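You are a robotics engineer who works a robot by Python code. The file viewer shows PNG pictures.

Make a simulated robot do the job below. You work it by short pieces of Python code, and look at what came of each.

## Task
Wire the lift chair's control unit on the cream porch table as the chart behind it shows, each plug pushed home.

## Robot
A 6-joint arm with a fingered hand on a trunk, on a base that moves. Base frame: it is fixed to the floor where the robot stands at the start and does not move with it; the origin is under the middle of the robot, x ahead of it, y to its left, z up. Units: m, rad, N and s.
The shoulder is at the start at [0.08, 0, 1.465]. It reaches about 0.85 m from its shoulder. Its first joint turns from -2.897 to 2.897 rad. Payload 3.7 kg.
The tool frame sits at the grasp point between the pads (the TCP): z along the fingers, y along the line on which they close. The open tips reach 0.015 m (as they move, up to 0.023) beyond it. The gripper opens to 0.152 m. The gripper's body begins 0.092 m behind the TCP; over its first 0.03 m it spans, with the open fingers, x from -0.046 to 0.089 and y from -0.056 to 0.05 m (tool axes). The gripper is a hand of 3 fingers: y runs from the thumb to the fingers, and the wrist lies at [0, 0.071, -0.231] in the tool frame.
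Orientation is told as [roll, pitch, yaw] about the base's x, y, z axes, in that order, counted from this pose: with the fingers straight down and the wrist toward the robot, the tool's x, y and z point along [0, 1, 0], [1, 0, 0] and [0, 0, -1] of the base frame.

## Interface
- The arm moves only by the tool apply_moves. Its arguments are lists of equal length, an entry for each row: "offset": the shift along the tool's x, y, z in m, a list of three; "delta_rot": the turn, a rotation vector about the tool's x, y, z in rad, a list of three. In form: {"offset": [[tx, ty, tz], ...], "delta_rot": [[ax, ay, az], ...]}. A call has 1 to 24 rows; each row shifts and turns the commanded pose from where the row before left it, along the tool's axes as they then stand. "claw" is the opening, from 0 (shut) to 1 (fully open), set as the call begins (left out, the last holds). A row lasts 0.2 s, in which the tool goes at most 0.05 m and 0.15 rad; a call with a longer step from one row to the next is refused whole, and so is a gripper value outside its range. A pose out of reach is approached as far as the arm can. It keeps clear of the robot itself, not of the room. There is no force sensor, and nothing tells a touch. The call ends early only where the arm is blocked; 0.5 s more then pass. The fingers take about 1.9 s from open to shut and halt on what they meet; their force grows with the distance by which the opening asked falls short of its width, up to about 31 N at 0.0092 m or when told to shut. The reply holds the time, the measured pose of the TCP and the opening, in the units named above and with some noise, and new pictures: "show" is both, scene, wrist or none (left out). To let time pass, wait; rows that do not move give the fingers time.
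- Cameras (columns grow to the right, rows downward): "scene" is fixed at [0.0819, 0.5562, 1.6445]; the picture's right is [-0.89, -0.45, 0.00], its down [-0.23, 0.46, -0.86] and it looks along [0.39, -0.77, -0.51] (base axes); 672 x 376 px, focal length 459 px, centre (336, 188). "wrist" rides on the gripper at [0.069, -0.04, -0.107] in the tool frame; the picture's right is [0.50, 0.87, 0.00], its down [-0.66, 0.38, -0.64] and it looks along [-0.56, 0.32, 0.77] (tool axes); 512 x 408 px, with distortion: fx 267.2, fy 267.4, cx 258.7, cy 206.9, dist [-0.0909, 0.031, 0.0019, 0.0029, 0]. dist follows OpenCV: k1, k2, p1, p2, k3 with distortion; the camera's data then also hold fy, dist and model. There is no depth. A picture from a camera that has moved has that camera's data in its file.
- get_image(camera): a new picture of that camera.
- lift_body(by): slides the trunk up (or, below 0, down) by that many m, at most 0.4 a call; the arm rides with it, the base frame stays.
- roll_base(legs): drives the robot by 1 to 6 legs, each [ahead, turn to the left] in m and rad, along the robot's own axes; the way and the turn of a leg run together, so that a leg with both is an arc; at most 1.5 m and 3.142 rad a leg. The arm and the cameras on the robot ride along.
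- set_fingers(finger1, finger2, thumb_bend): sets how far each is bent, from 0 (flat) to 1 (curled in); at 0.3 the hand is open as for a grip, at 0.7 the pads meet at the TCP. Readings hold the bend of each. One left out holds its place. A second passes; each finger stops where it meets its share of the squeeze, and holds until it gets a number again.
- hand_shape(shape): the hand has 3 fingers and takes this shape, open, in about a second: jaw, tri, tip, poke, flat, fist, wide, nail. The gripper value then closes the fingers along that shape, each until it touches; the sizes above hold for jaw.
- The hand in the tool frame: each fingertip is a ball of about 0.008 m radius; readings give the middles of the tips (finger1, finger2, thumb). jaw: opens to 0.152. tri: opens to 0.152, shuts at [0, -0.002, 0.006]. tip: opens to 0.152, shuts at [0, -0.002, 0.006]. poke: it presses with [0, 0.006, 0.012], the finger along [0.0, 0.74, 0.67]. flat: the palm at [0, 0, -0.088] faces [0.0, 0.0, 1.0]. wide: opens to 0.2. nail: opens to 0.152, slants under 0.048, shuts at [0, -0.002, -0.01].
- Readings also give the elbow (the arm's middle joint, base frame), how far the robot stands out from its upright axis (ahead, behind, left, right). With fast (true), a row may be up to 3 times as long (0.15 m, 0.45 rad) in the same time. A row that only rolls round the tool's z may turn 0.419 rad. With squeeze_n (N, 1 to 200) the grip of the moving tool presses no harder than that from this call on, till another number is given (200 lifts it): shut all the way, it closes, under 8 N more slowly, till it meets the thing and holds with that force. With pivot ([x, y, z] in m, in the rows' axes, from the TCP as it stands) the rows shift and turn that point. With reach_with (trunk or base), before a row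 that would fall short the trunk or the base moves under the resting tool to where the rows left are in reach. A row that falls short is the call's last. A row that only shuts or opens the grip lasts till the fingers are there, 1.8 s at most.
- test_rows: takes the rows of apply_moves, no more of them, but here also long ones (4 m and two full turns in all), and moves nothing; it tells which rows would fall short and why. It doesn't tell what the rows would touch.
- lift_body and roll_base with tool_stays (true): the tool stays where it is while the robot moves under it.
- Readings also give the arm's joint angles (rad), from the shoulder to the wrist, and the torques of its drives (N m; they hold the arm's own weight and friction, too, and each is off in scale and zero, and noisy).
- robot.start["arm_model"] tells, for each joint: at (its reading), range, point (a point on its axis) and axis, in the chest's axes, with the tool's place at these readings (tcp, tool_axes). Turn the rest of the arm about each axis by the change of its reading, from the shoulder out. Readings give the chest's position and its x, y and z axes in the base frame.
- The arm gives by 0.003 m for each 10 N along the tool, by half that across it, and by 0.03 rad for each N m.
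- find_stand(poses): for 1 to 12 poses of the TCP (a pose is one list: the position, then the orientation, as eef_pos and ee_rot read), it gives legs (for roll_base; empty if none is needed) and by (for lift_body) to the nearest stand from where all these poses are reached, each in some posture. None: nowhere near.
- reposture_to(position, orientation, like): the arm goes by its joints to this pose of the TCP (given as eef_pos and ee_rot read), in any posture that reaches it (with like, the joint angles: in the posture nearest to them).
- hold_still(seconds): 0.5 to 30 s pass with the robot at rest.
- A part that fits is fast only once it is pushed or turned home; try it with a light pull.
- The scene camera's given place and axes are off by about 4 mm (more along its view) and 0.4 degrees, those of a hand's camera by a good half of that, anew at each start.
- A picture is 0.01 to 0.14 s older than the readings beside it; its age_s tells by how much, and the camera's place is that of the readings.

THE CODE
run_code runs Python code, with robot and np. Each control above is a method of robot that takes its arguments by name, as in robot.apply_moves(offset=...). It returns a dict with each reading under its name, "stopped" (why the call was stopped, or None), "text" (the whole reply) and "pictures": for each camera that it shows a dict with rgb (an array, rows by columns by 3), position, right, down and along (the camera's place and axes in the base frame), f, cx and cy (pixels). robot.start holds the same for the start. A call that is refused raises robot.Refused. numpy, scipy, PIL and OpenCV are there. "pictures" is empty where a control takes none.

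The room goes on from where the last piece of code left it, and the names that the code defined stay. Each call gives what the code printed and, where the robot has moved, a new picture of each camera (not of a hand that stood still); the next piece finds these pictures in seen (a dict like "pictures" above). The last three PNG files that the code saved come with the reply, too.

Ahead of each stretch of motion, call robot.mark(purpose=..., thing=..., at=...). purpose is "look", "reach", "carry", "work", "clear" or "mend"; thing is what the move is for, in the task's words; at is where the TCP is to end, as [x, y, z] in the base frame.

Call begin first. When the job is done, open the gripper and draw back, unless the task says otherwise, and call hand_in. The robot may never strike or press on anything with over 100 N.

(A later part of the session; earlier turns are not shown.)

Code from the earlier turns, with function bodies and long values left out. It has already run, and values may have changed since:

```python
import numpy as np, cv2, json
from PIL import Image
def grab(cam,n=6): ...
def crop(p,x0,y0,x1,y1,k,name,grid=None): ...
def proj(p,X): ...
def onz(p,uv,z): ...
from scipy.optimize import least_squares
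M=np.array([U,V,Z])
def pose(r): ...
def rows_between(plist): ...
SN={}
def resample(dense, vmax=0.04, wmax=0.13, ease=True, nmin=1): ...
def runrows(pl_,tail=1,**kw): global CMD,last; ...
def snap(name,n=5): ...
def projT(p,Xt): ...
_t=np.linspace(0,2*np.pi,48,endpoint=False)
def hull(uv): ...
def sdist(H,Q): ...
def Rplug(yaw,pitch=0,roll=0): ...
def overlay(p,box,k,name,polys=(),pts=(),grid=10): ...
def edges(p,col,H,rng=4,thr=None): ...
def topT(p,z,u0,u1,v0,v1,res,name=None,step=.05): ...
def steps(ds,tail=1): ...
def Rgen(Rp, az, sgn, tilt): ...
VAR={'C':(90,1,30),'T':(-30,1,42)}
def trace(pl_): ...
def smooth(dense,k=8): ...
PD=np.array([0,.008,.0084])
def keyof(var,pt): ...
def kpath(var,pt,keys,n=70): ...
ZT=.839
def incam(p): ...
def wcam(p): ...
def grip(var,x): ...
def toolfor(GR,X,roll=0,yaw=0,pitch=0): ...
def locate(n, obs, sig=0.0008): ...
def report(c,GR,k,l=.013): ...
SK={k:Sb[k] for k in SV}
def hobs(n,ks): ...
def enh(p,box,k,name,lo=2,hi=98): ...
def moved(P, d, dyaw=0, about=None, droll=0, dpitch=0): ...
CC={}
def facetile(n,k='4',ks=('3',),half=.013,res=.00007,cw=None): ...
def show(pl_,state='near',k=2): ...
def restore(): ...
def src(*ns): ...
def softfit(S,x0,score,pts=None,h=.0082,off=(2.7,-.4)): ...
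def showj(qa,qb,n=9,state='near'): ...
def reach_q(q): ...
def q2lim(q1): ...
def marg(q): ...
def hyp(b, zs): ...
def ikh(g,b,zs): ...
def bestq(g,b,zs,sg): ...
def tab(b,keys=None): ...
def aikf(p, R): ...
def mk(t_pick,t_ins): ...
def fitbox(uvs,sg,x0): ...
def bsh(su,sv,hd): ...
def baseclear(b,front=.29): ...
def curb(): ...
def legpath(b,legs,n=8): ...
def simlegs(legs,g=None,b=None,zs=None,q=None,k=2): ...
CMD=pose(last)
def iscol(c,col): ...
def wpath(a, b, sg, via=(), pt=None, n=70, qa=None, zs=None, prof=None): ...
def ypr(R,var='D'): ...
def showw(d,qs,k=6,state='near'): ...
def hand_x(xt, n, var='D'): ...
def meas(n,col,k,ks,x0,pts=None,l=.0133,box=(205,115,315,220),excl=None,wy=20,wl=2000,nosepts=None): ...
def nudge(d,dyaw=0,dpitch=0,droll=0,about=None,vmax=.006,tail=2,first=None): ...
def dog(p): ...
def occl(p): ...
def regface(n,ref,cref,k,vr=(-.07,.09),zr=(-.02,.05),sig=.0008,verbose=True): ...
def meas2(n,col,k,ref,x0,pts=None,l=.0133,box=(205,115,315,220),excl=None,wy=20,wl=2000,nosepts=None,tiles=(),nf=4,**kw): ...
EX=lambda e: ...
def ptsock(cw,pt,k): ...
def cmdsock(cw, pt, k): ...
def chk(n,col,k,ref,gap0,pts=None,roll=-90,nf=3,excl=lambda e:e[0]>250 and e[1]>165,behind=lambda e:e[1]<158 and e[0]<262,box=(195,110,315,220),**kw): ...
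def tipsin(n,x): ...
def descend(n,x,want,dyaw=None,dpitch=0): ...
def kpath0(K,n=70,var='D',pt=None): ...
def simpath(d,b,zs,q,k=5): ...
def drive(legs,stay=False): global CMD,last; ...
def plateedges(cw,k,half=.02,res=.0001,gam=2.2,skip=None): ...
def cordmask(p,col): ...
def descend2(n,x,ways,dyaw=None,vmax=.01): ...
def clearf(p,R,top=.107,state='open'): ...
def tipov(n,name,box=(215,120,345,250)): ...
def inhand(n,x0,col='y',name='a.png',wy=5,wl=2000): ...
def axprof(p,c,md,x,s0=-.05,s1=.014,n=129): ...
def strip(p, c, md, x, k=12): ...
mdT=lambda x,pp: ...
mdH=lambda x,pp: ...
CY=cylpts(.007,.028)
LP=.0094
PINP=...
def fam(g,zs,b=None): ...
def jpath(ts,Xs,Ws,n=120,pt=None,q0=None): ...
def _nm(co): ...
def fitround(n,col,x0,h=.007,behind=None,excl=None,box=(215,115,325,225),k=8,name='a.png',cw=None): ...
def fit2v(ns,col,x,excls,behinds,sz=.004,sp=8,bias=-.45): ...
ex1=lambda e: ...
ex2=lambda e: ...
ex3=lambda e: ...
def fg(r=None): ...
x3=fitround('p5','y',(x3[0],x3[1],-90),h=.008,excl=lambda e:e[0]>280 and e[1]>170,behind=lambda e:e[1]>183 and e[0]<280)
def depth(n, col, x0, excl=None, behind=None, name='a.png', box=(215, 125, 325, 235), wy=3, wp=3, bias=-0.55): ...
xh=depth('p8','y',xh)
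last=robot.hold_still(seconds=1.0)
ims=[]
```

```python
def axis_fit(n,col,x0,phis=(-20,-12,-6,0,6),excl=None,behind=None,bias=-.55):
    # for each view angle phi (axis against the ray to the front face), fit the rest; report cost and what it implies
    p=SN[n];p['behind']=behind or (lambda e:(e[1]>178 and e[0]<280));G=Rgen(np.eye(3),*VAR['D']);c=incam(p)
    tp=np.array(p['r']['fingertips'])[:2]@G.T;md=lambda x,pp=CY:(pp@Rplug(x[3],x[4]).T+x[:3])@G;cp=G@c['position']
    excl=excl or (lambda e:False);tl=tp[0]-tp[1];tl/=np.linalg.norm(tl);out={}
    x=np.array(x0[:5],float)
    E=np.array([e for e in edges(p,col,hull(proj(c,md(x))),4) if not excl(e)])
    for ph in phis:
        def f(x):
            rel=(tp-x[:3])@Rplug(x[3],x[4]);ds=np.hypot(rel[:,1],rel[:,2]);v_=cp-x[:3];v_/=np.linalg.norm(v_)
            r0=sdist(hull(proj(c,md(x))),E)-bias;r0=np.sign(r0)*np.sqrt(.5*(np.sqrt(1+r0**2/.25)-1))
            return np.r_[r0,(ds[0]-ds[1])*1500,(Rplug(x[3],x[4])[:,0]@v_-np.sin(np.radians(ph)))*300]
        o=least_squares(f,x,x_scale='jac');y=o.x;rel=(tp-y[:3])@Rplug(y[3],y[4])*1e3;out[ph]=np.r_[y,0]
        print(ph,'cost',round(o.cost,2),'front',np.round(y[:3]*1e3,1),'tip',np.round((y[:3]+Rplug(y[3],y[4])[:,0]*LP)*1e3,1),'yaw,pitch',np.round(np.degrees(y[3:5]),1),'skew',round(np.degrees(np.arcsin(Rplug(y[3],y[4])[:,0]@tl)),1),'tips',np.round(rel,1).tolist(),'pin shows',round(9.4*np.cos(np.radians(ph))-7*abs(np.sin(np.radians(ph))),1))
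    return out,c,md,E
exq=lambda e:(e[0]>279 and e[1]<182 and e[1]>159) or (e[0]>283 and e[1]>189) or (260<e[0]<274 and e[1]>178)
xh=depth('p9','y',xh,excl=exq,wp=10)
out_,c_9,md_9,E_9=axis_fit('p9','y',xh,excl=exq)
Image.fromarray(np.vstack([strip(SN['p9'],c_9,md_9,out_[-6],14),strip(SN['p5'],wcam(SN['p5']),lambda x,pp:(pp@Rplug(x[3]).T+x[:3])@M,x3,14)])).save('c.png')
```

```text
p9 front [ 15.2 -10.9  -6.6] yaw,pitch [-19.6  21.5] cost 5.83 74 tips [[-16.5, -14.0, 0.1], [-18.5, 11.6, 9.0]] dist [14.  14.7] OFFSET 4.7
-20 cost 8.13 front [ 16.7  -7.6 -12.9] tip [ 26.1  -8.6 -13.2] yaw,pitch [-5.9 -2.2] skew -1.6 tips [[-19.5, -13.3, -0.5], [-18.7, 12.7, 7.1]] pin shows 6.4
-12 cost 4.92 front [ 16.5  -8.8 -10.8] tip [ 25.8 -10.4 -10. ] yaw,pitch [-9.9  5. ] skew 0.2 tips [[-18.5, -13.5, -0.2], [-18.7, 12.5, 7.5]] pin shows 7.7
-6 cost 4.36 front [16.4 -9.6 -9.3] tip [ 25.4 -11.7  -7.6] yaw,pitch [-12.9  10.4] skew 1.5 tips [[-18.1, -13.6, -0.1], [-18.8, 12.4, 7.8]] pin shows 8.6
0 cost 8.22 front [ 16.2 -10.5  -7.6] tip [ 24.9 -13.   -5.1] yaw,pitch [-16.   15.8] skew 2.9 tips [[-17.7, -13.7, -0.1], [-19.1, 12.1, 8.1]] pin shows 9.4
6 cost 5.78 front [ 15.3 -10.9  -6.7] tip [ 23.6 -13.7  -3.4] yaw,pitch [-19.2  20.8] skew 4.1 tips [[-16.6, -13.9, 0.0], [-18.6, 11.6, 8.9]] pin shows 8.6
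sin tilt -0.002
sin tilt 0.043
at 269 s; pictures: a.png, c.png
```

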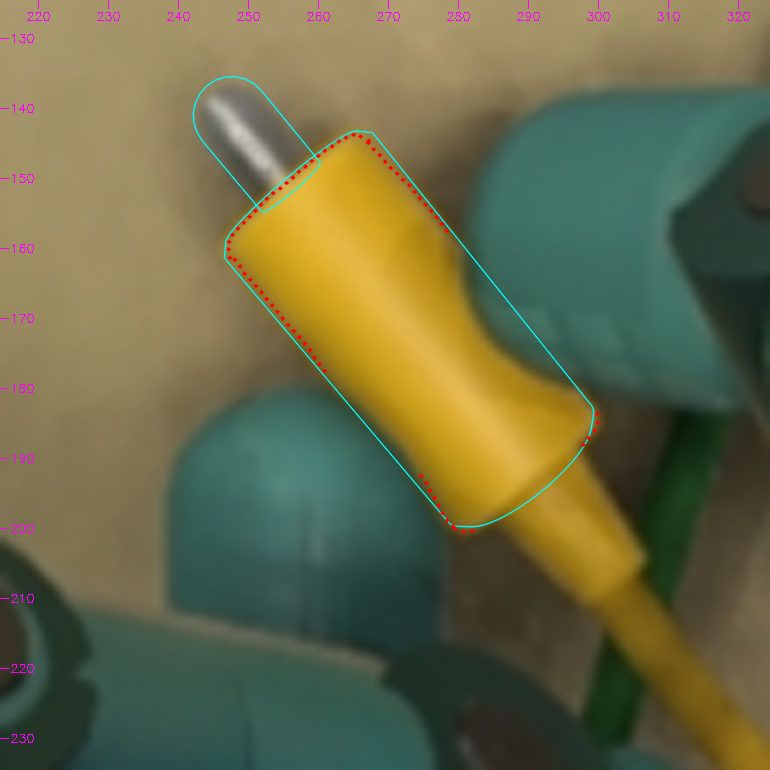

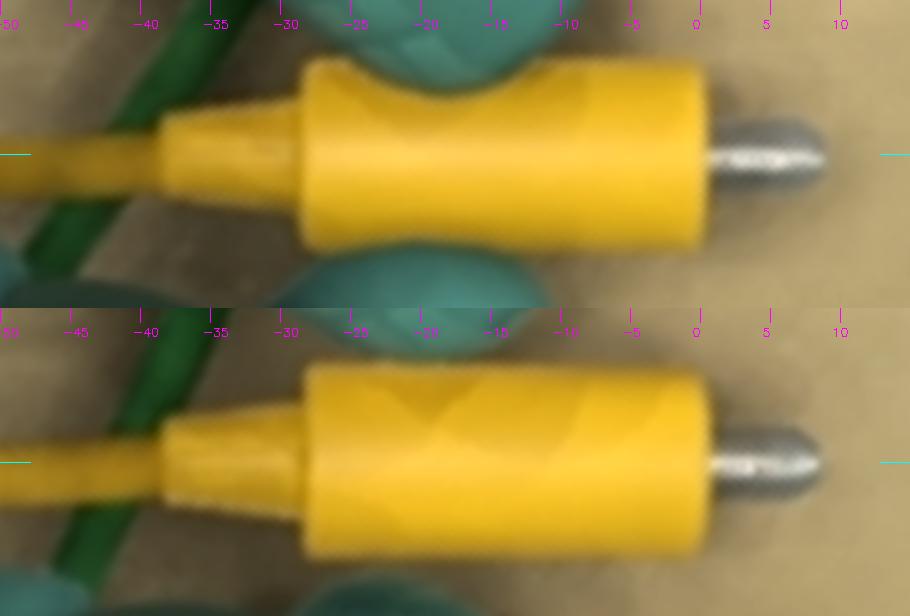

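```python
xh=(out_[-6]*.8+out_[-12]*.2);GR=grip('D',xh)
gs=toolfor(GR,SK['1']+[-.0185,0,.001],pitch=2);ke=np.r_[M@(gs[0]+gs[1]@PD),ypr(gs[1])];print(ke,keyof('D',PD))
for du in(0,.009,.014,.018): print(du,clearf(*moved(gs,(du,0,0)),top=.107,state='loaded'))
d=kpath('D',PD,[(.858,-.213,.897,-68,-11,0),(.897,-.135,.918,-40,-9,0),(.925,-.05,.917,-10,-8,0),(.947,.003,.901,8,-8,ke[5]),ke]);d=smooth(d,3);d[-1]=gs
pl=resample(d,.035,.125);show(pl,'loaded',2)
o_,ro_=rows_between(pl);print(robot.test_rows(offset=o_,delta_rot=ro_)['text'])
```

```text
[ 0.966  0.014  0.891 12.4   -7.2    1.6  ] [  0.837  -0.245   0.858 -88.    -13.      0.   ]
0 {'fing': 25, 'thumb': 17, 'b': 60, 'c': 62, 'w': 91}
0.009 {'fing': 16, 'thumb': 9, 'b': 54, 'c': 58, 'w': 84}
0.014 {'fing': 11, 'thumb': 5, 'b': 51, 'c': 56, 'w': 80}
0.018 {'fing': 7, 'thumb': 2, 'b': 49, 'c': 55, 'w': 77}
margin 0.007342171085744198 17
[ 1.28  0.46  1.35 -1.17 -1.77 -1.75] [ 0.837 -0.245  0.858] {'f': 10, 'b': 93, 'c': 129, 'w': 119} {'fing': 9, 'thumb': 9, 'b': 9, 'c': 9, 'w': 9}
[ 1.24  0.43  1.48 -1.17 -1.7  -1.88] [ 0.846 -0.232  0.879] {'f': 31, 'b': 112, 'c': 150, 'w': 139} {'fing': 9, 'thumb': 9, 'b': 9, 'c': 9, 'w': 9}
[ 1.19  0.39  1.62 -1.13 -1.57 -2.04] [ 0.862 -0.206  0.9  ] {'f': 52, 'b': 132, 'c': 171, 'w': 159} {'fing': 9, 'thumb': 9, 'b': 9, 'c': 9, 'w': 9}
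[ 1.13  0.37  1.69 -1.06 -1.44 -2.16] [ 0.882 -0.169  0.913] {'f': 65, 'b': 145, 'c': 184, 'w': 171} {'fing': 9, 'thumb': 9, 'b': 9, 'c': 9, 'w': 9}
[ 1.09  0.35  1.73 -0.95 -1.29 -2.28] [ 0.899 -0.129  0.918] {'f': 70, 'b': 148, 'c': 188, 'w': 175} {'fing': 9, 'thumb': 9, 'b': 9, 'c': 9, 'w': 9}
[ 1.07  0.33  1.76 -0.8  -1.14 -2.41] [ 0.912 -0.09   0.918] {'f': 70, 'b': 148, 'c': 188, 'w': 174} {'fing': 9, 'thumb': 9, 'b': 9, 'c': 9, 'w': 9}
[ 1.07  0.32  1.75 -0.6  -1.   -2.58] [ 0.925 -0.051  0.917] {'f': 69, 'b': 146, 'c': 187, 'w': 172} {'fing': 9, 'thumb': 9, 'b': 9, 'c': 9, 'w': 9}
[ 1.09  0.34  1.68 -0.34 -0.84 -2.8 ] [ 0.94  -0.01   0.907] {'f': 59, 'b': 136, 'c': 175, 'w': 162} {'fing': 9, 'thumb': 9, 'b': 9, 'c': 9, 'w': 9}
[ 1.13  0.4   1.51 -0.12 -0.68 -2.99] [0.966 0.014 0.891] {'f': 43, 'b': 119, 'c': 159, 'w': 145} {'fing': 9, 'thumb': 9, 'b': 9, 'c': 9, 'w': 9}
[ 1.13  0.4   1.51 -0.12 -0.68 -2.99] [0.966 0.014 0.891] {'f': 43, 'b': 119, 'c': 159, 'w': 145} {'fing': 9, 'thumb': 9, 'b': 9, 'c': 9, 'w': 9}
max dq [0.028 0.033 0.    0.096 0.146 0.096 0.129]
every row is in reach
fingertips at the last pose, as now bent (base frame): [[0.931, -0.26, 0.89], [0.937, -0.235, 0.898], [0.89, -0.24, 0.922]]
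at 269 s; pictures: scene, wrist
```

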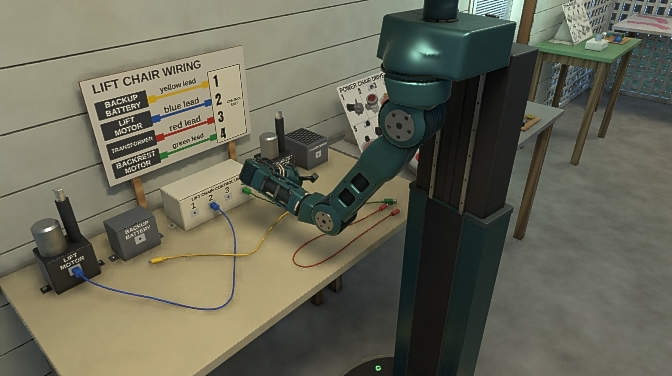

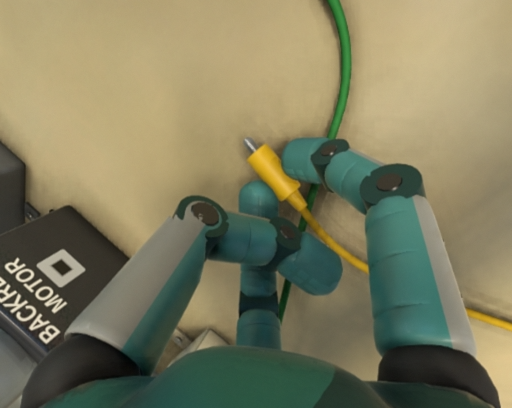

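```python
for rl in(-25,-15,-8,0,8,15,25):
    g_=toolfor(GR,SK['1']+[-.0185,0,.001],pitch=2,roll=rl);m_,q_=bestq(g_,curb(),1.308,-1)
    print(rl,ypr(g_[1]),round(m_,2),np.round(q_,2),clearf(*moved(g_,(.014,0,0)),top=.107,state='loaded'),round(bestq(moved(g_,(.02,0,0)),curb(),1.308,-1)[0],2))
```

```text
-25 [  7.4 -11.6 -23.4] 0.02 [ 0.96  0.49  0.    1.35 -0.57 -0.79 -2.98] {'fing': 11, 'thumb': 2, 'b': 43, 'c': 74, 'w': 76} 0.04
-15 [  9.6 -10.1 -13.3] 0.02 [ 1.02  0.45  0.    1.44 -0.4  -0.76 -2.98] {'fing': 11, 'thumb': 3, 'b': 48, 'c': 70, 'w': 79} 0.02
-8 [11.  -8.8 -6.3] 0.01 [ 1.07  0.43  0.    1.48 -0.27 -0.73 -2.99] {'fing': 11, 'thumb': 4, 'b': 50, 'c': 65, 'w': 81} 0.01
0 [12.4 -7.2  1.6] 0.01 [ 1.13  0.4   0.    1.51 -0.12 -0.69 -3.  ] {'fing': 11, 'thumb': 5, 'b': 51, 'c': 56, 'w': 80} -0.01
8 [13.5 -5.4  9.4] -0.01 [ 1.18  0.38  0.    1.53  0.04 -0.64 -3.01] {'fing': 11, 'thumb': 5, 'b': 50, 'c': 45, 'w': 78} -0.03
15 [14.3 -3.7 16.2] -0.04 [ 1.23  0.36  0.    1.52  0.2  -0.59 -3.04] {'fing': 11, 'thumb': 4, 'b': 48, 'c': 34, 'w': 75} -0.07
25 [15.1 -1.2 25.9] -0.13 [ 1.3   0.34  0.    1.49  0.46 -0.52 -3.13] {'fing': 11, 'thumb': 3, 'b': 42, 'c': 18, 'w': 69} -0.1
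at 269 s; pictures: none, as the robot has not moved
```

```python
for zs_ in(1.33,1.35,1.37,1.39):
    for pt_,yw_ in((2,0),(4,-2)):
        g_=toolfor(GR,SK['1']+[-.0185,0,.001],pitch=pt_,yaw=yw_);m_,q_=bestq(g_,curb(),zs_,-1)
        print(zs_,pt_,yw_,ypr(g_[1]),round(m_,2),np.round(q_,2),round(bestq(moved(g_,(.02,0,0)),curb(),zs_,-1)[0],2))
```

```text
1.33 2 0 [12.4 -7.2  1.6] 0.02 [ 1.13  0.39  0.    1.45 -0.13 -0.61 -2.98] 0.01
1.33 4 -2 [10.4 -5.2  1.1] 0.13 [ 1.1   0.37  0.    1.45 -0.24 -0.57 -2.87] 0.12
1.35 2 0 [12.4 -7.2  1.6] 0.04 [ 1.13  0.38  0.    1.38 -0.15 -0.54 -2.96] 0.03
1.35 4 -2 [10.4 -5.2  1.1] 0.17 [ 1.1   0.37  0.    1.38 -0.28 -0.5  -2.84] 0.16
1.37 2 0 [12.4 -7.2  1.6] 0.07 [ 1.13  0.38  0.    1.31 -0.17 -0.46 -2.94] 0.05
1.37 4 -2 [10.4 -5.2  1.1] 0.21 [ 1.1   0.37  0.    1.31 -0.32 -0.43 -2.79] 0.21
1.39 2 0 [12.4 -7.2  1.6] 0.1 [ 1.13  0.39  0.    1.23 -0.2  -0.39 -2.9 ] 0.09
1.39 4 -2 [10.4 -5.2  1.1] 0.29 [ 1.1   0.37  0.    1.23 -0.39 -0.36 -2.72] 0.3
at 269 s; pictures: none, as the robot has not moved
```

```python
def tipgoal(GR,k,d,yaw=0,pitch=0,roll=0,l=None):
    l=LP if l is None else l
    return toolfor(GR,SK[k]+np.array(d)*1e-3-Rplug(*np.radians([yaw,pitch,0]))[:,0]*l,roll=roll,yaw=yaw,pitch=pitch)
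gs=tipgoal(GR,'1',(-8,0,1),yaw=-5,pitch=3);ke=np.r_[M@(gs[0]+gs[1]@PD),ypr(gs[1])];print(ke)
d=kpath('D',PD,[(.858,-.213,.897,-68,-11,0),(.897,-.135,.918,-41,-9,0),(.925,-.05,.917,-13,-7,0),(.947,.005,.901,4,-6.5,ke[5]),ke]);d=smooth(d,3);d[-1]=gs
pl=resample(d,.035,.125);m_,qq=trace(pl);print(m_,qq[-1],len(pl))
assert m_>.15
runrows(pl,tail=1);fg();snap('q0',4)
s=grab('scene',4);crop(s,140,170,340,310,5,'s.png',10);crop(SN['q0'],160,80,380,280,5,'c.png',10)
```

```text
[ 0.968  0.016  0.89   7.4   -6.2    1.4  ]
0.20629714791748377 [ 1.082  0.405  0.     1.494 -0.322 -0.678 -2.796] 16
t 272.9 err mm(uvz) [-0.7 -3.7  0.8] rot deg [ 0.02 -0.08 -0.21] q [1.084, 0.394, 0.0, 1.513, -0.321, -0.686, -2.798]
t 272.9 [0.62, 0.71, 1.0] [18.9 10.9  7.5 -6.9  3.3  3.8] gap 27.1 h [50.5 58.3] err [-0.7 -3.7  0.8] [-0.35, 12.38, -1.88, 7.6, -0.48, 0.92, 0.06]
at 273 s; pictures: scene, wrist, s.png, c.png
```

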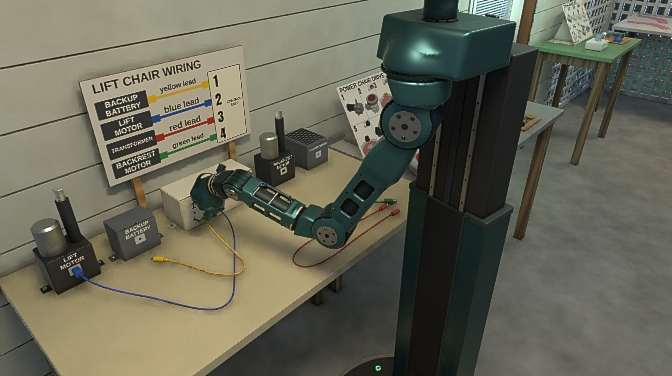

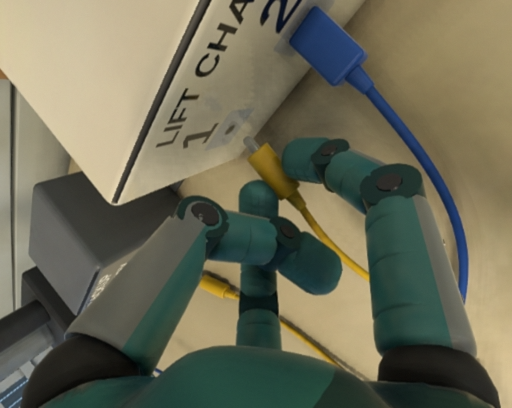

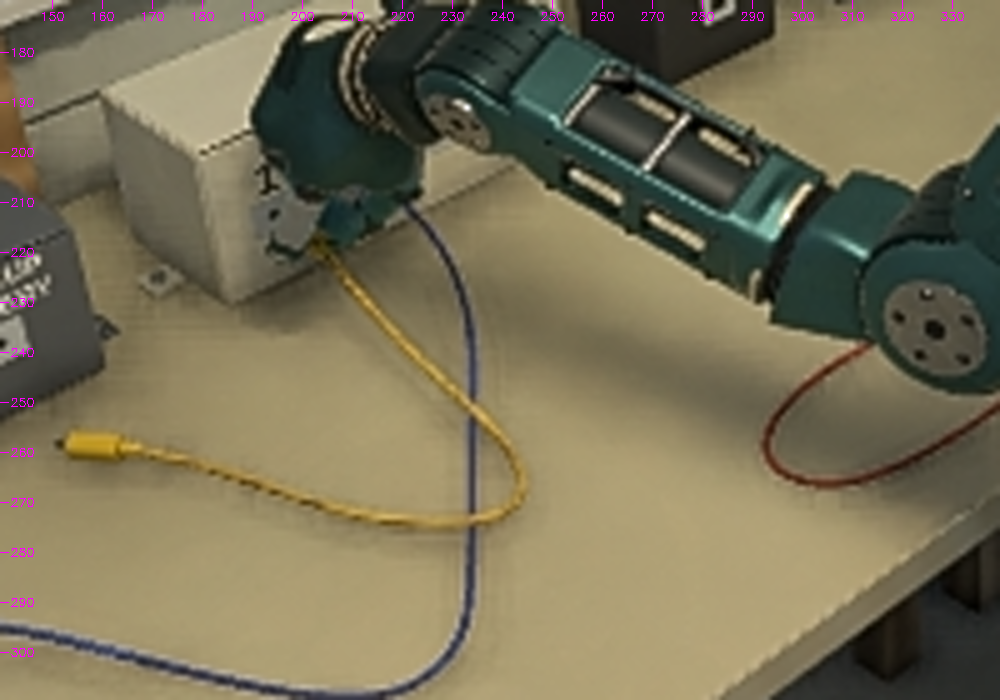

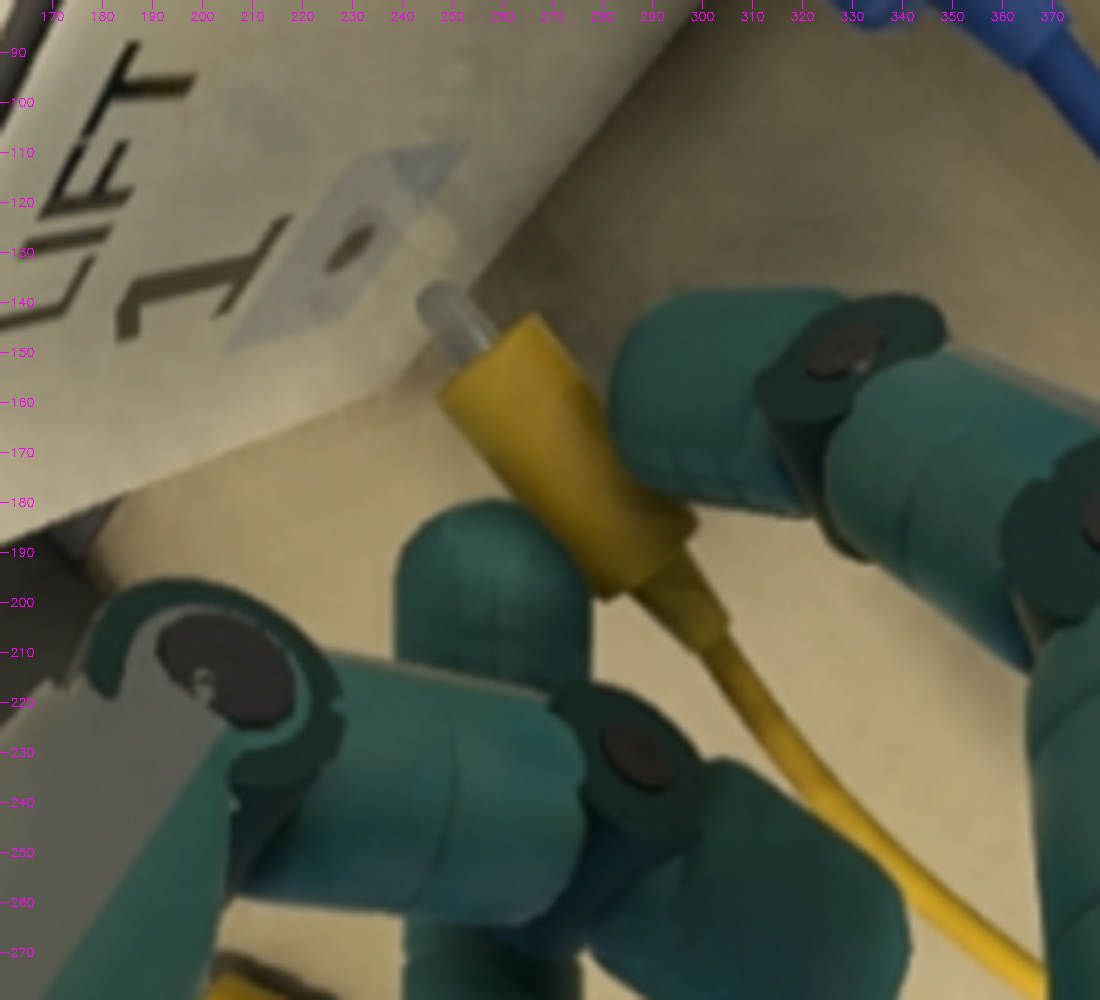

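```python
out_,c_q,md_q,E_q=axis_fit('q0','y',xh,phis=(-14,-10,-7,-4,0),excl=exq)
Image.fromarray(strip(SN['q0'],c_q,md_q,out_[-7],14)).save('b.png')
cwa=locate('q0',hobs('q0',('1',)));cwb=regface('q0','k3',CC['k3'],'1',vr=(-.075,.04),zr=(-.015,.05))
for cw_ in(wcam(SN['q0']),cwa,cwb): report(cw_,grip('D',out_[-7]),'1',LP)
print(hobs('q0',('1',)),projT(cwb,SK['1']))
Image.fromarray(np.hstack([facetile('q0','1',cw=cwa,half=.02,res=.0001),facetile('q0','1',cw=cwb,half=.02,res=.0001),facetile('k3','1',cw=CC['k3'],half=.02,res=.0001)])).save('c.png')
```

```text
-14 cost 13.43 front [ 16.9  -8.2 -12.1] tip [ 26.1  -9.7 -11.6] yaw,pitch [-9.   3.1] skew -0.1 tips [[-18.9, -13.8, 0.6], [-18.9, 12.2, 8.2]] pin shows 7.4
-10 cost 10.76 front [ 16.6  -8.9 -10.8] tip [ 25.8 -10.7  -9.7] yaw,pitch [-11.1   6.7] skew 0.9 tips [[-18.4, -13.7, 0.4], [-18.8, 12.3, 8.1]] pin shows 8.0
-7 cost 8.62 front [ 16.5  -9.4 -10. ] tip [ 25.6 -11.4  -8.5] yaw,pitch [-12.6   9.4] skew 1.6 tips [[-18.1, -13.8, 0.4], [-18.9, 12.2, 8.2]] pin shows 8.5
-4 cost 7.13 front [ 16.4 -10.   -9. ] tip [ 25.3 -12.2  -7.1] yaw,pitch [-14.3  12. ] skew 2.4 tips [[-17.9, -13.7, 0.1], [-19.0, 12.2, 8.1]] pin shows 8.9
0 cost 6.65 front [ 16.1 -10.7  -7.6] tip [ 24.8 -13.3  -5.1] yaw,pitch [-16.5  15.6] skew 3.3 tips [[-17.6, -13.5, -0.3], [-19.2, 12.3, 8.0]] pin shows 9.4
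sin tilt 0.016
cam corr [-0.27   0.588  0.221] [ 0.018 -0.     0.01 ] res 0.02085225388250933
reg corr [-0.712  0.445  0.172] [ 0.015 -0.098  0.037] 3832 rms 3.41
front-sock [-18.937  -3.616   0.349] tip-sock [-9.594 -4.512  0.866] yaw,pitch,roll [-5.482  3.149  0.021]
front-sock [-19.227  -2.986   0.588] tip-sock [-9.884 -3.881  1.104] yaw,pitch,roll [-5.473  3.143  0.038]
front-sock [-19.497  -3.067   0.616] tip-sock [-10.155  -3.958   1.146] yaw,pitch,roll [-5.448  3.236  0.069]
[(array([1.004, 0.009, 0.889]), array([229.8  , 128.971]))] [[229.455 128.72 ]]
at 273 s; pictures: b.png, c.png
```

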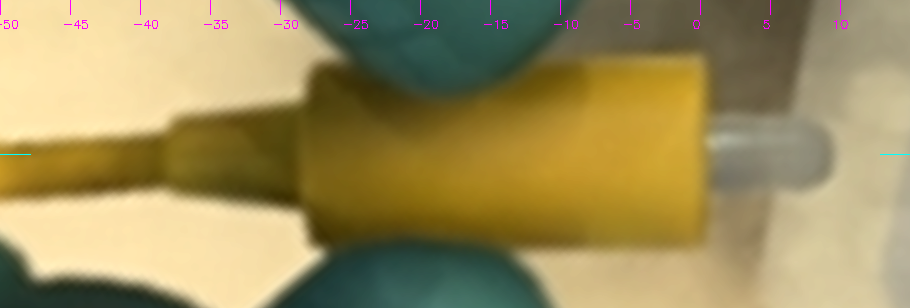

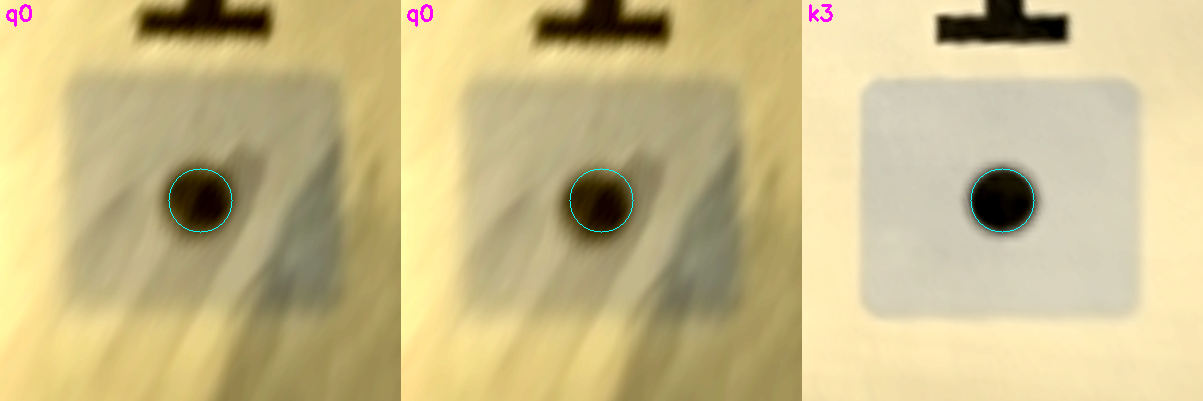

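```python
CC['q0']=cwa
xh=out_[-4]*2/3+out_[-7]/3;GR=grip('D',xh);tipT=GR[0]+GR[1][:,0]*LP
t_=report(cwa,GR,'1',LP)*1e3
robot.mark(purpose='work',thing='yellow lead plug into socket 1',at=(CMD[0]+M.T@[.018,.004,-.002]).tolist())
nudge(np.array([-1.5,0,.2])-t_,dyaw=1,dpitch=-1.5,about=tipT,first=np.array([-5,0,.2])-t_,tail=1)
def rmeas(n,col,k,ref,x0,phi=-5,excl=None,nf=4,box=(205,105,315,215),**kw):
    if nf: snap(n,nf)
    o_,c_,md_,E_=axis_fit(n,col,x0,phis=(phi,),excl=excl or exq);x=o_[phi]
    cw=CC[n]=regface(n,ref,CC[ref],k,**kw);GR=grip('D',x);t=report(cw,GR,k,LP)*1e3
    overlay(SN[n],box,8,'a.png',[hull(proj(c_,md_(x))),hull(proj(c_,md_(x,PINP))),projT(cw,SK[k]+np.c_[0*_t,.00325*np.cos(_t),.00325*np.sin(_t)])],list(E_))
    enh(SN[n],box,8,'c.png');Image.fromarray(strip(SN[n],c_,md_,x,14)).save('b.png');fg();return x,GR,t,cw
xh,GR,t_,cw_=rmeas('q1','y','1','q0',xh,vr=(-.075,.04),zr=(-.015,.05))
```

```text
front-sock [-19.223  -3.379   1.24 ] tip-sock [-9.919 -4.453  2.04 ] yaw,pitch,roll [-6.589  4.884 -0.086]
t 273.9 err mm(uvz) [-1.4 -4.3  0.2] rot deg [ 0.09 -0.01  0.25] q [1.093, 0.436, 0.0, 1.459, -0.265, -0.689, -2.845]
-5 cost 11.05 front [16.4 -9.8 -9.2] tip [ 25.4 -12.   -7.4] yaw,pitch [-13.8  11.2] skew 2.1 tips [[-18.0, -13.6, 0.1], [-19.0, 12.3, 8.0]] pin shows 8.8
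reg corr [-0.242 -0.571  0.123] [-0.002 -0.043 -0.019] 4302 rms 1.17
front-sock [-10.91    1.086  -0.398] tip-sock [-1.566  0.231  0.155] yaw,pitch,roll [-5.231  3.371 -0.282]
sin tilt -0.02
t 273.9 [0.62, 0.71, 1.0] [18.9 10.9  7.5 -6.9  3.3  3.8] gap 27.1 h [48.9 56.7] err [-1.4 -4.3  0.2] [-0.74, 13.07, -1.9, 7.57, -0.49, 0.91, 0.03]
at 274 s; pictures: scene, wrist, a.png, c.png, b.png
```

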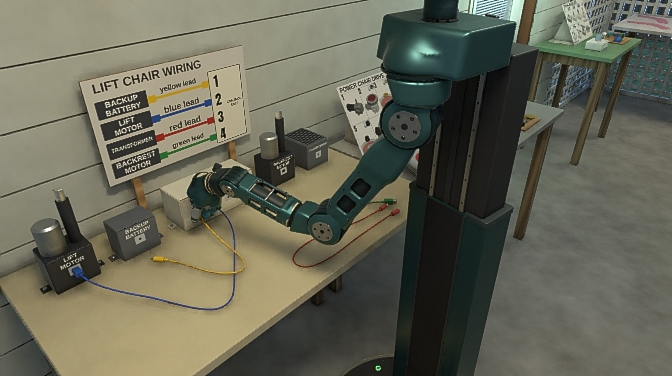

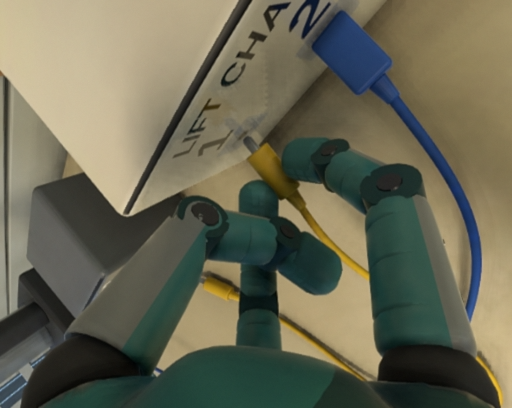

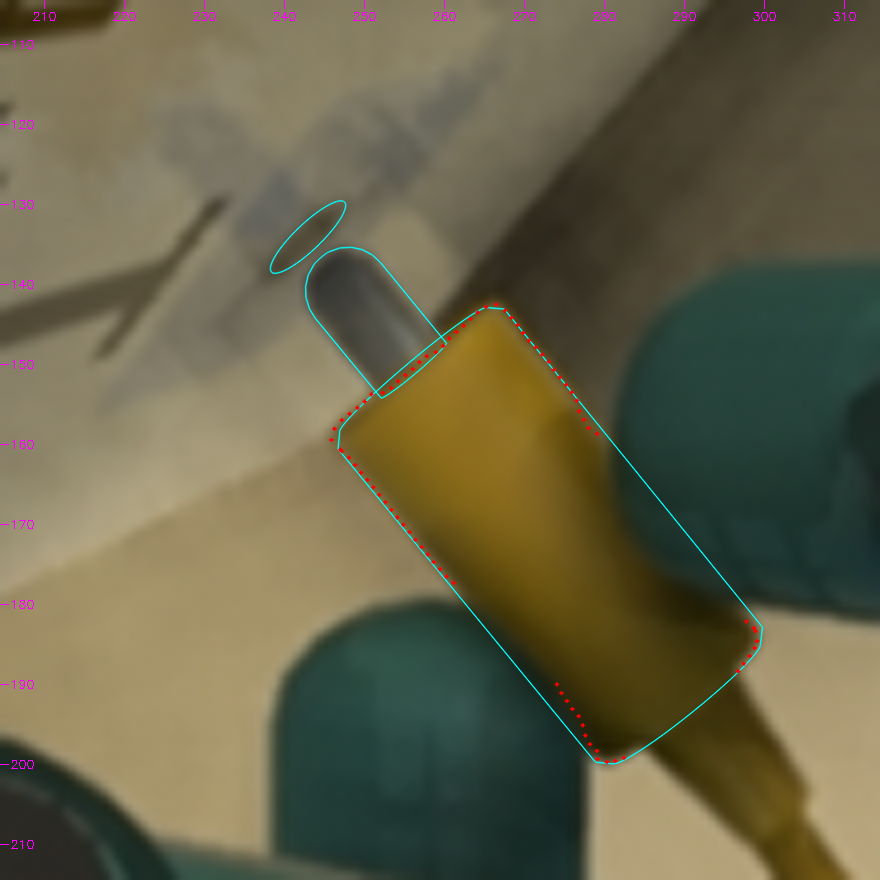

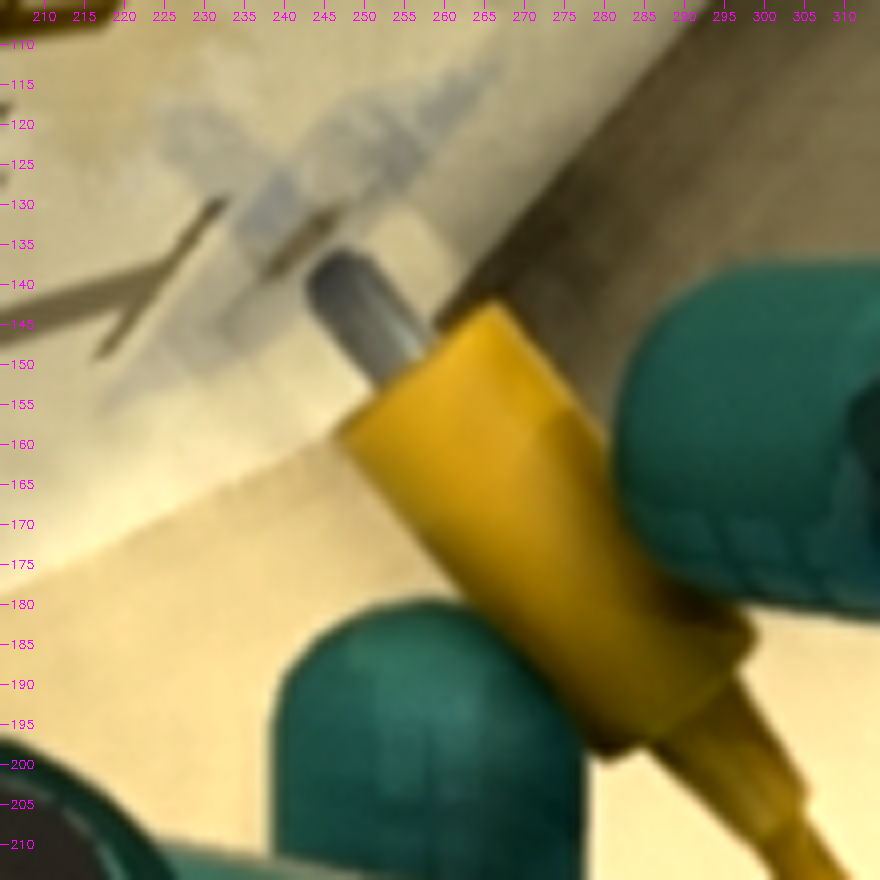

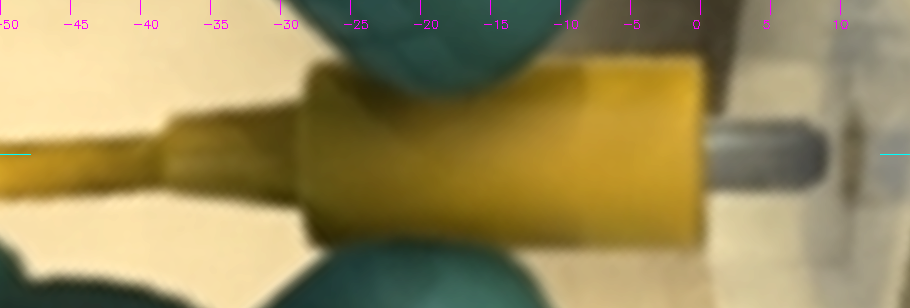

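```python
steps([[.002,0,0],[.002,0,0],[.002,0,0]],tail=1)
xh,GR,t_,cw_=rmeas('q2','y','1','q0',xh,vr=(-.075,.04),zr=(-.015,.05))
```

```text
t 275.2 err mm(uvz) [-1.  -1.8  1.4] rot deg [ 0.09 -0.01  0.25] q [1.096, 0.456, 0.0, 1.429, -0.265, -0.679, -2.845]
Traceback (most recent call last):
  File "code249", line 8, in rmeas
    o_,c_,md_,E_=axis_fit(n,col,x0,phis=(phi,),excl=excl or exq);x=o_[phi]
                 ~~~~~~~~^^^^^^^^^^^^^^^^^^^^^^^^^^^^^^^^^^^^^^^
  File "code243", line 13, in axis_fit
    o=least_squares(f,x,x_scale='jac');y=o.x;rel=(tp-y[:3])@Rplug(y[3],y[4])*1e3;out[ph]=np.r_[y,0]
  File "code243", line 11, in f
    r0=sdist(hull(proj(c,md(x))),E)-bias;r0=np.sign(r0)*np.sqrt(.5*(np.sqrt(1+r0**2/.25)-1))
       ~~~~~^^^^^^^^^^^^^^^^^^^^^^^
  File "code21", line 20, in sdist
    return (Q@N.T-(H*N).sum(1)).max(1)
            ~^~~~
ValueError: matmul: Input operand 1 has a mismatch in its core dimension 0, with gufunc signature (n?,k),(k,m?)->(n?,m?) (size 2 is different from 0)
at 275 s; pictures: scene, wrist
```

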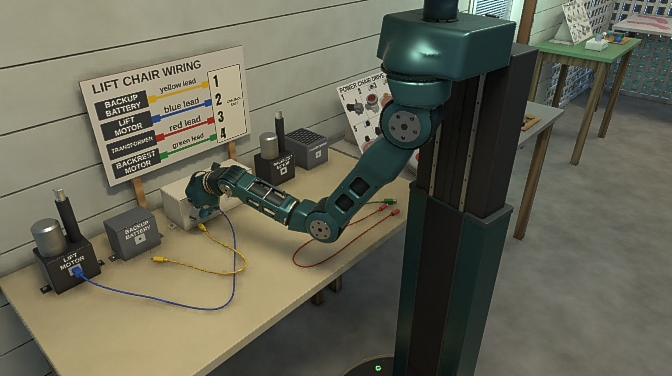

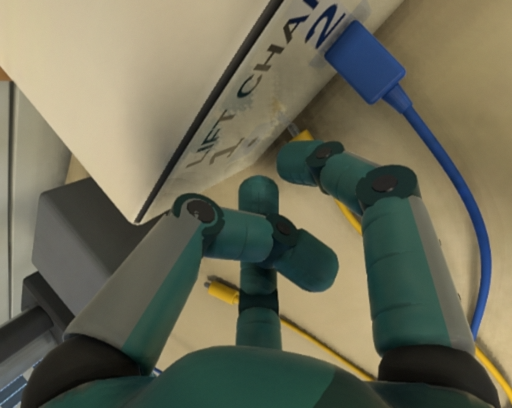

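```python
fg();print(last['fingertips'][2],SN['q1']['r']['fingertips'][2])
cw_=CC['q2']=regface('q2','q0',CC['q0'],'1',vr=(-.075,.04),zr=(-.015,.05));report(cw_,GR,'1',LP)
report(wcam(SN['q2']),GR,'1',LP);report(wcam(SN['q1']),GR,'1',LP);print(clearf(*pose(last),top=.107,state='loaded'))
s=grab('scene',6);SN['sC']=s;crop(s,140,190,260,290,9,'s.png',10);crop(SN['q2'],160,80,400,300,4,'c.png',10)
print(M@onz(cw_,(291,127),ZT+.007),M@onz(cw_,(301,134),ZT+.007),M@onz(cw_,(350,218),ZT+.003))
```

```text
t 275.2 [0.64, 0.72, 1.0] [17.9  8.9  7.6 -3.   2.5  4.3] gap 22.1 h [51.  57.7] err [-1.  -1.8  1.4] [-0.55, 13.31, -1.96, 7.33, -0.44, 0.86, -0.01]
[0.0005, 0.0275, -0.0405] [0.0005, 0.0302, -0.0398]
reg corr [-0.613  0.022 -0.029] [-0.026 -0.147  0.019] 2887 rms 1.74
front-sock [-4.757  2.056  0.207] tip-sock [4.586 1.204 0.782] yaw,pitch,roll [-5.215  3.508 -0.234]
front-sock [-4.439  1.996  0.153] tip-sock [4.906 1.14  0.704] yaw,pitch,roll [-5.233  3.361 -0.261]
front-sock [-10.78    1.645  -0.551] tip-sock [-1.434  0.793 -0.005] yaw,pitch,roll [-5.211  3.33  -0.295]
{'fing': 11, 'thumb': 3, 'b': 50, 'c': 57, 'w': 80}
[1.002 0.004 0.846] [0.994 0.002 0.846] [0.931 0.017 0.842]
at 275 s; pictures: s.png, c.png
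```

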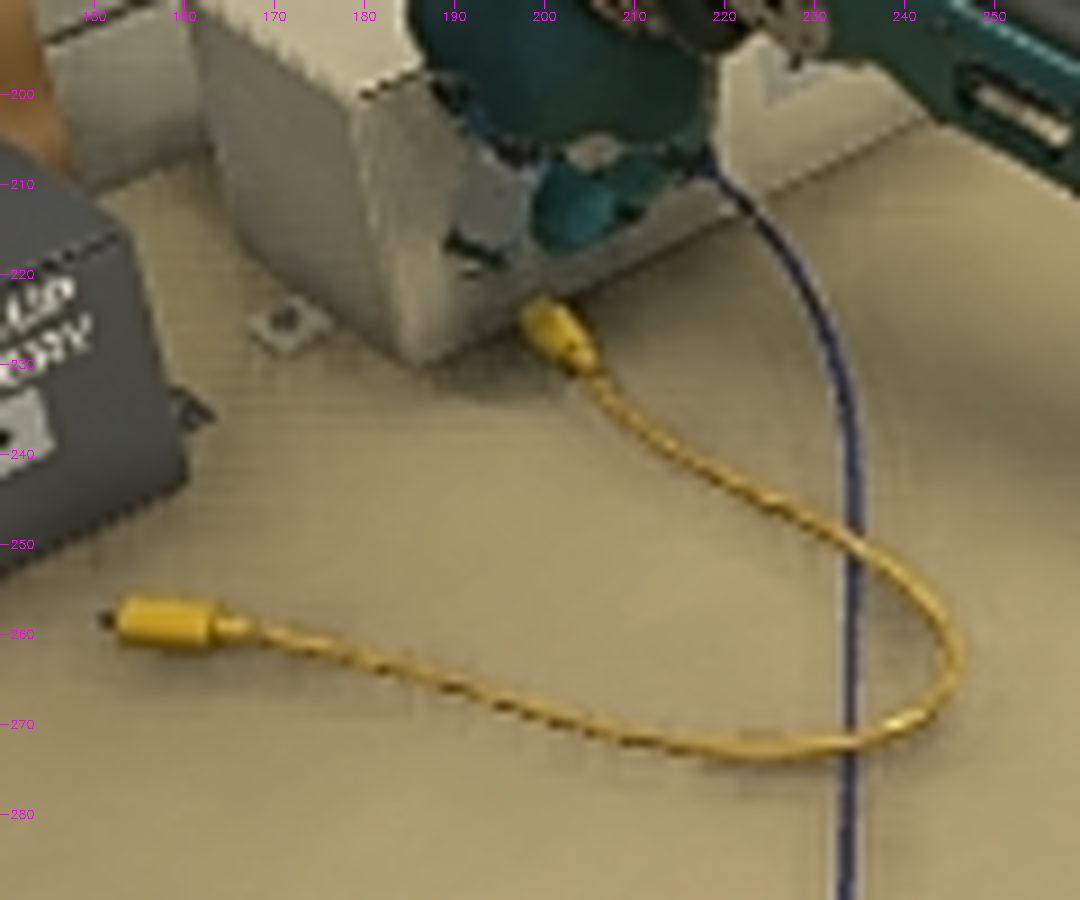

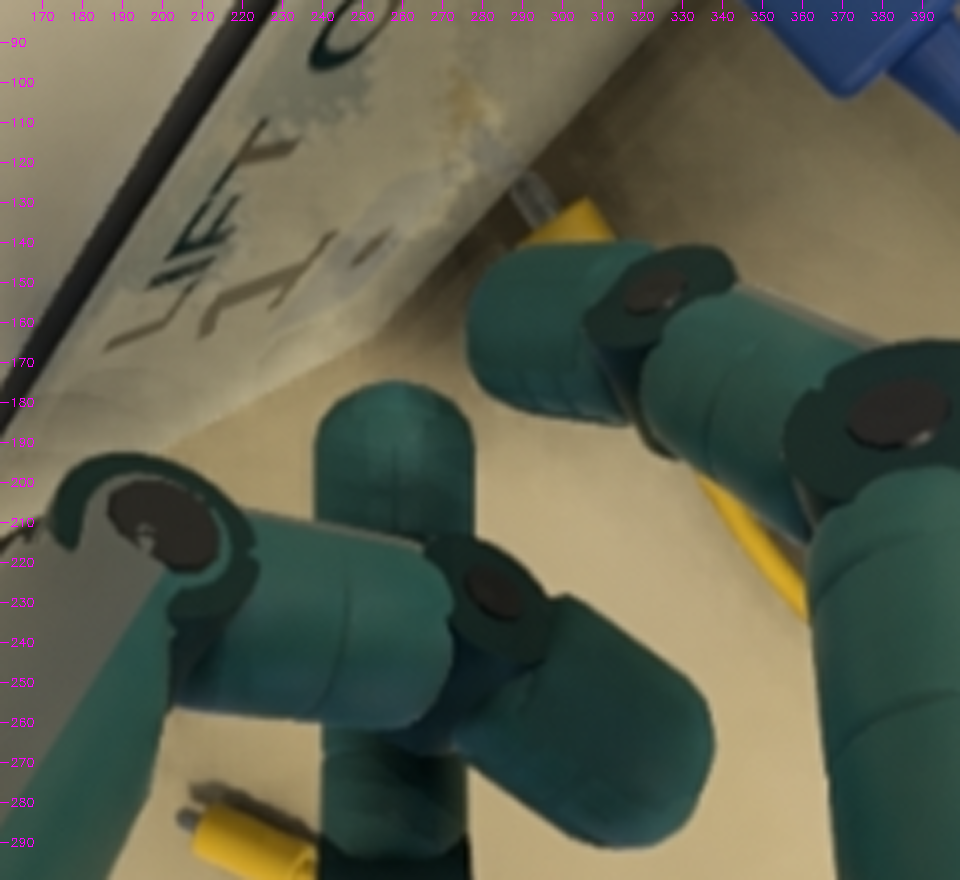

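```python
def scam(S):
    c=dict(S);c['cx']=S['cx']+2.7;c['cy']=S['cy']-.4;return c
topT(scam(SN['sC']),ZT+.003,.54,1.06,-.66,.46,.0008,'t.png',.05)
```

```text
at 275 s; pictures: t.png
```

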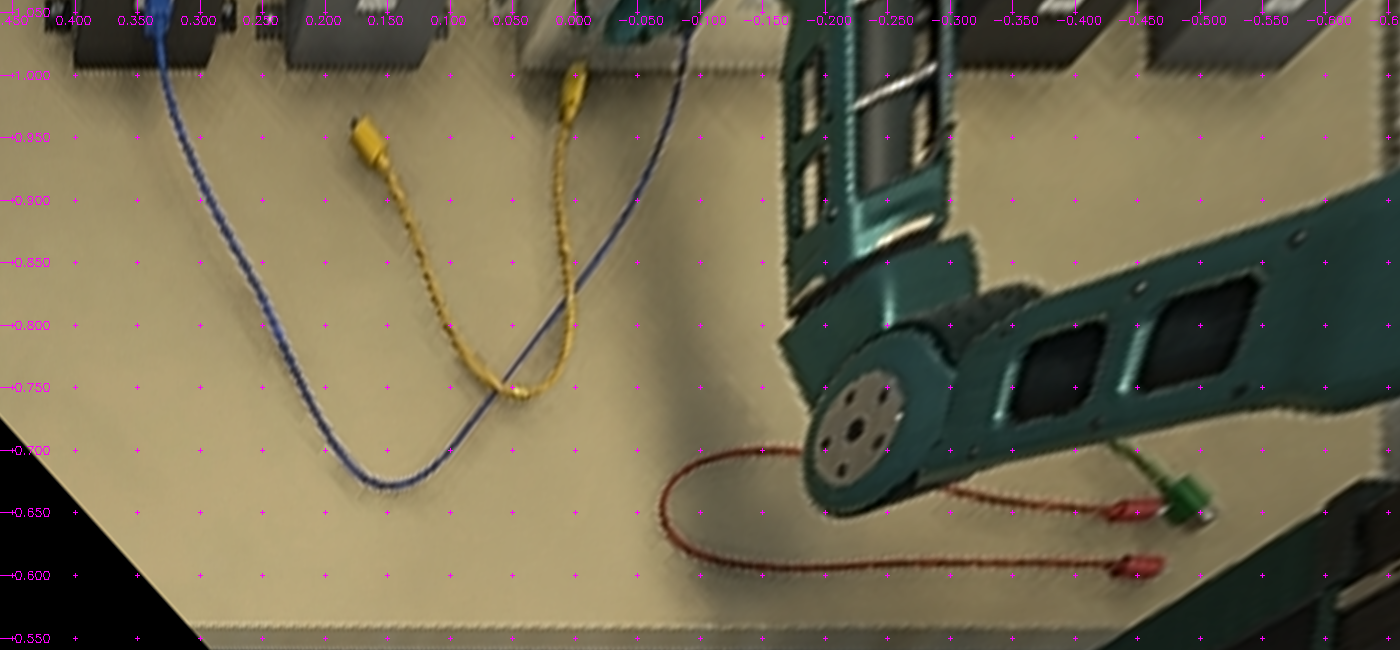

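```python
robot.mark(purpose='mend',thing='dropped yellow lead plug for socket 1',at=(M.T@np.array([.974,.005,.851])).tolist())
d=kpath('D',PD,[(.974,.008,.882,0,-4,.5),(.972,.005,.868,-7,-2,0)]);pl=resample(d,.012,.07)
print(trace(pl)[0],[clearf(*g,top=.107,state='open')['thumb'] for g in pl],clearf(*moved(pl[-1],(.003,0,-.018)),top=.107,state='near'))
last=robot.set_fingers(finger1=.63,finger2=.63,thumb_bend=1.0);fg()
runrows(pl,tail=1);fg();snap('q3',4)
x1=fitround('q3','y',(.9945,.002,-8),excl=lambda e:e[0]>278 and e[1]>150 and e[1]<186 or e[0]>294,behind=lambda e:e[1]>196 and e[0]<276,box=(225,110,335,220))
```

```text
0.16705140178346323 [1, 4, 8, 11, 14, 16, 16] {'fing': 20, 'thumb': 13, 'b': 40, 'c': 54, 'w': 75}
t 276.6 [0.63, 0.69, 1.0] [ 19.6  11.7   7.2 -11.3   5.9   3.7] gap 31.6 h [49.8 56.7] err [-1.1 -1.7  1.3] [-0.58, 13.43, -1.84, 7.27, -0.45, 0.84, 0.01]
t 278.5 err mm(uvz) [-1.4 -0.4  1.1] rot deg [ 0.17 -0.12  0.07] q [0.99, 0.403, 0.0, 1.363, -0.913, -0.705, -2.211]
t 278.5 [0.63, 0.63, 1.0] [ 19.6  11.7   7.2 -18.   10.7   6. ] gap 37.6 h [28.8 30.5] err [-1.4 -0.4  1.1] [-0.53, 13.08, -1.96, 7.37, -0.72, 0.5, -0.04]
front [0.995 0.005 0.846] yaw -9.1 68 0.1 bias 0.06 tips [-28.1  -5.9  22.2]
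at 278 s; pictures: scene, wrist, a.png
```

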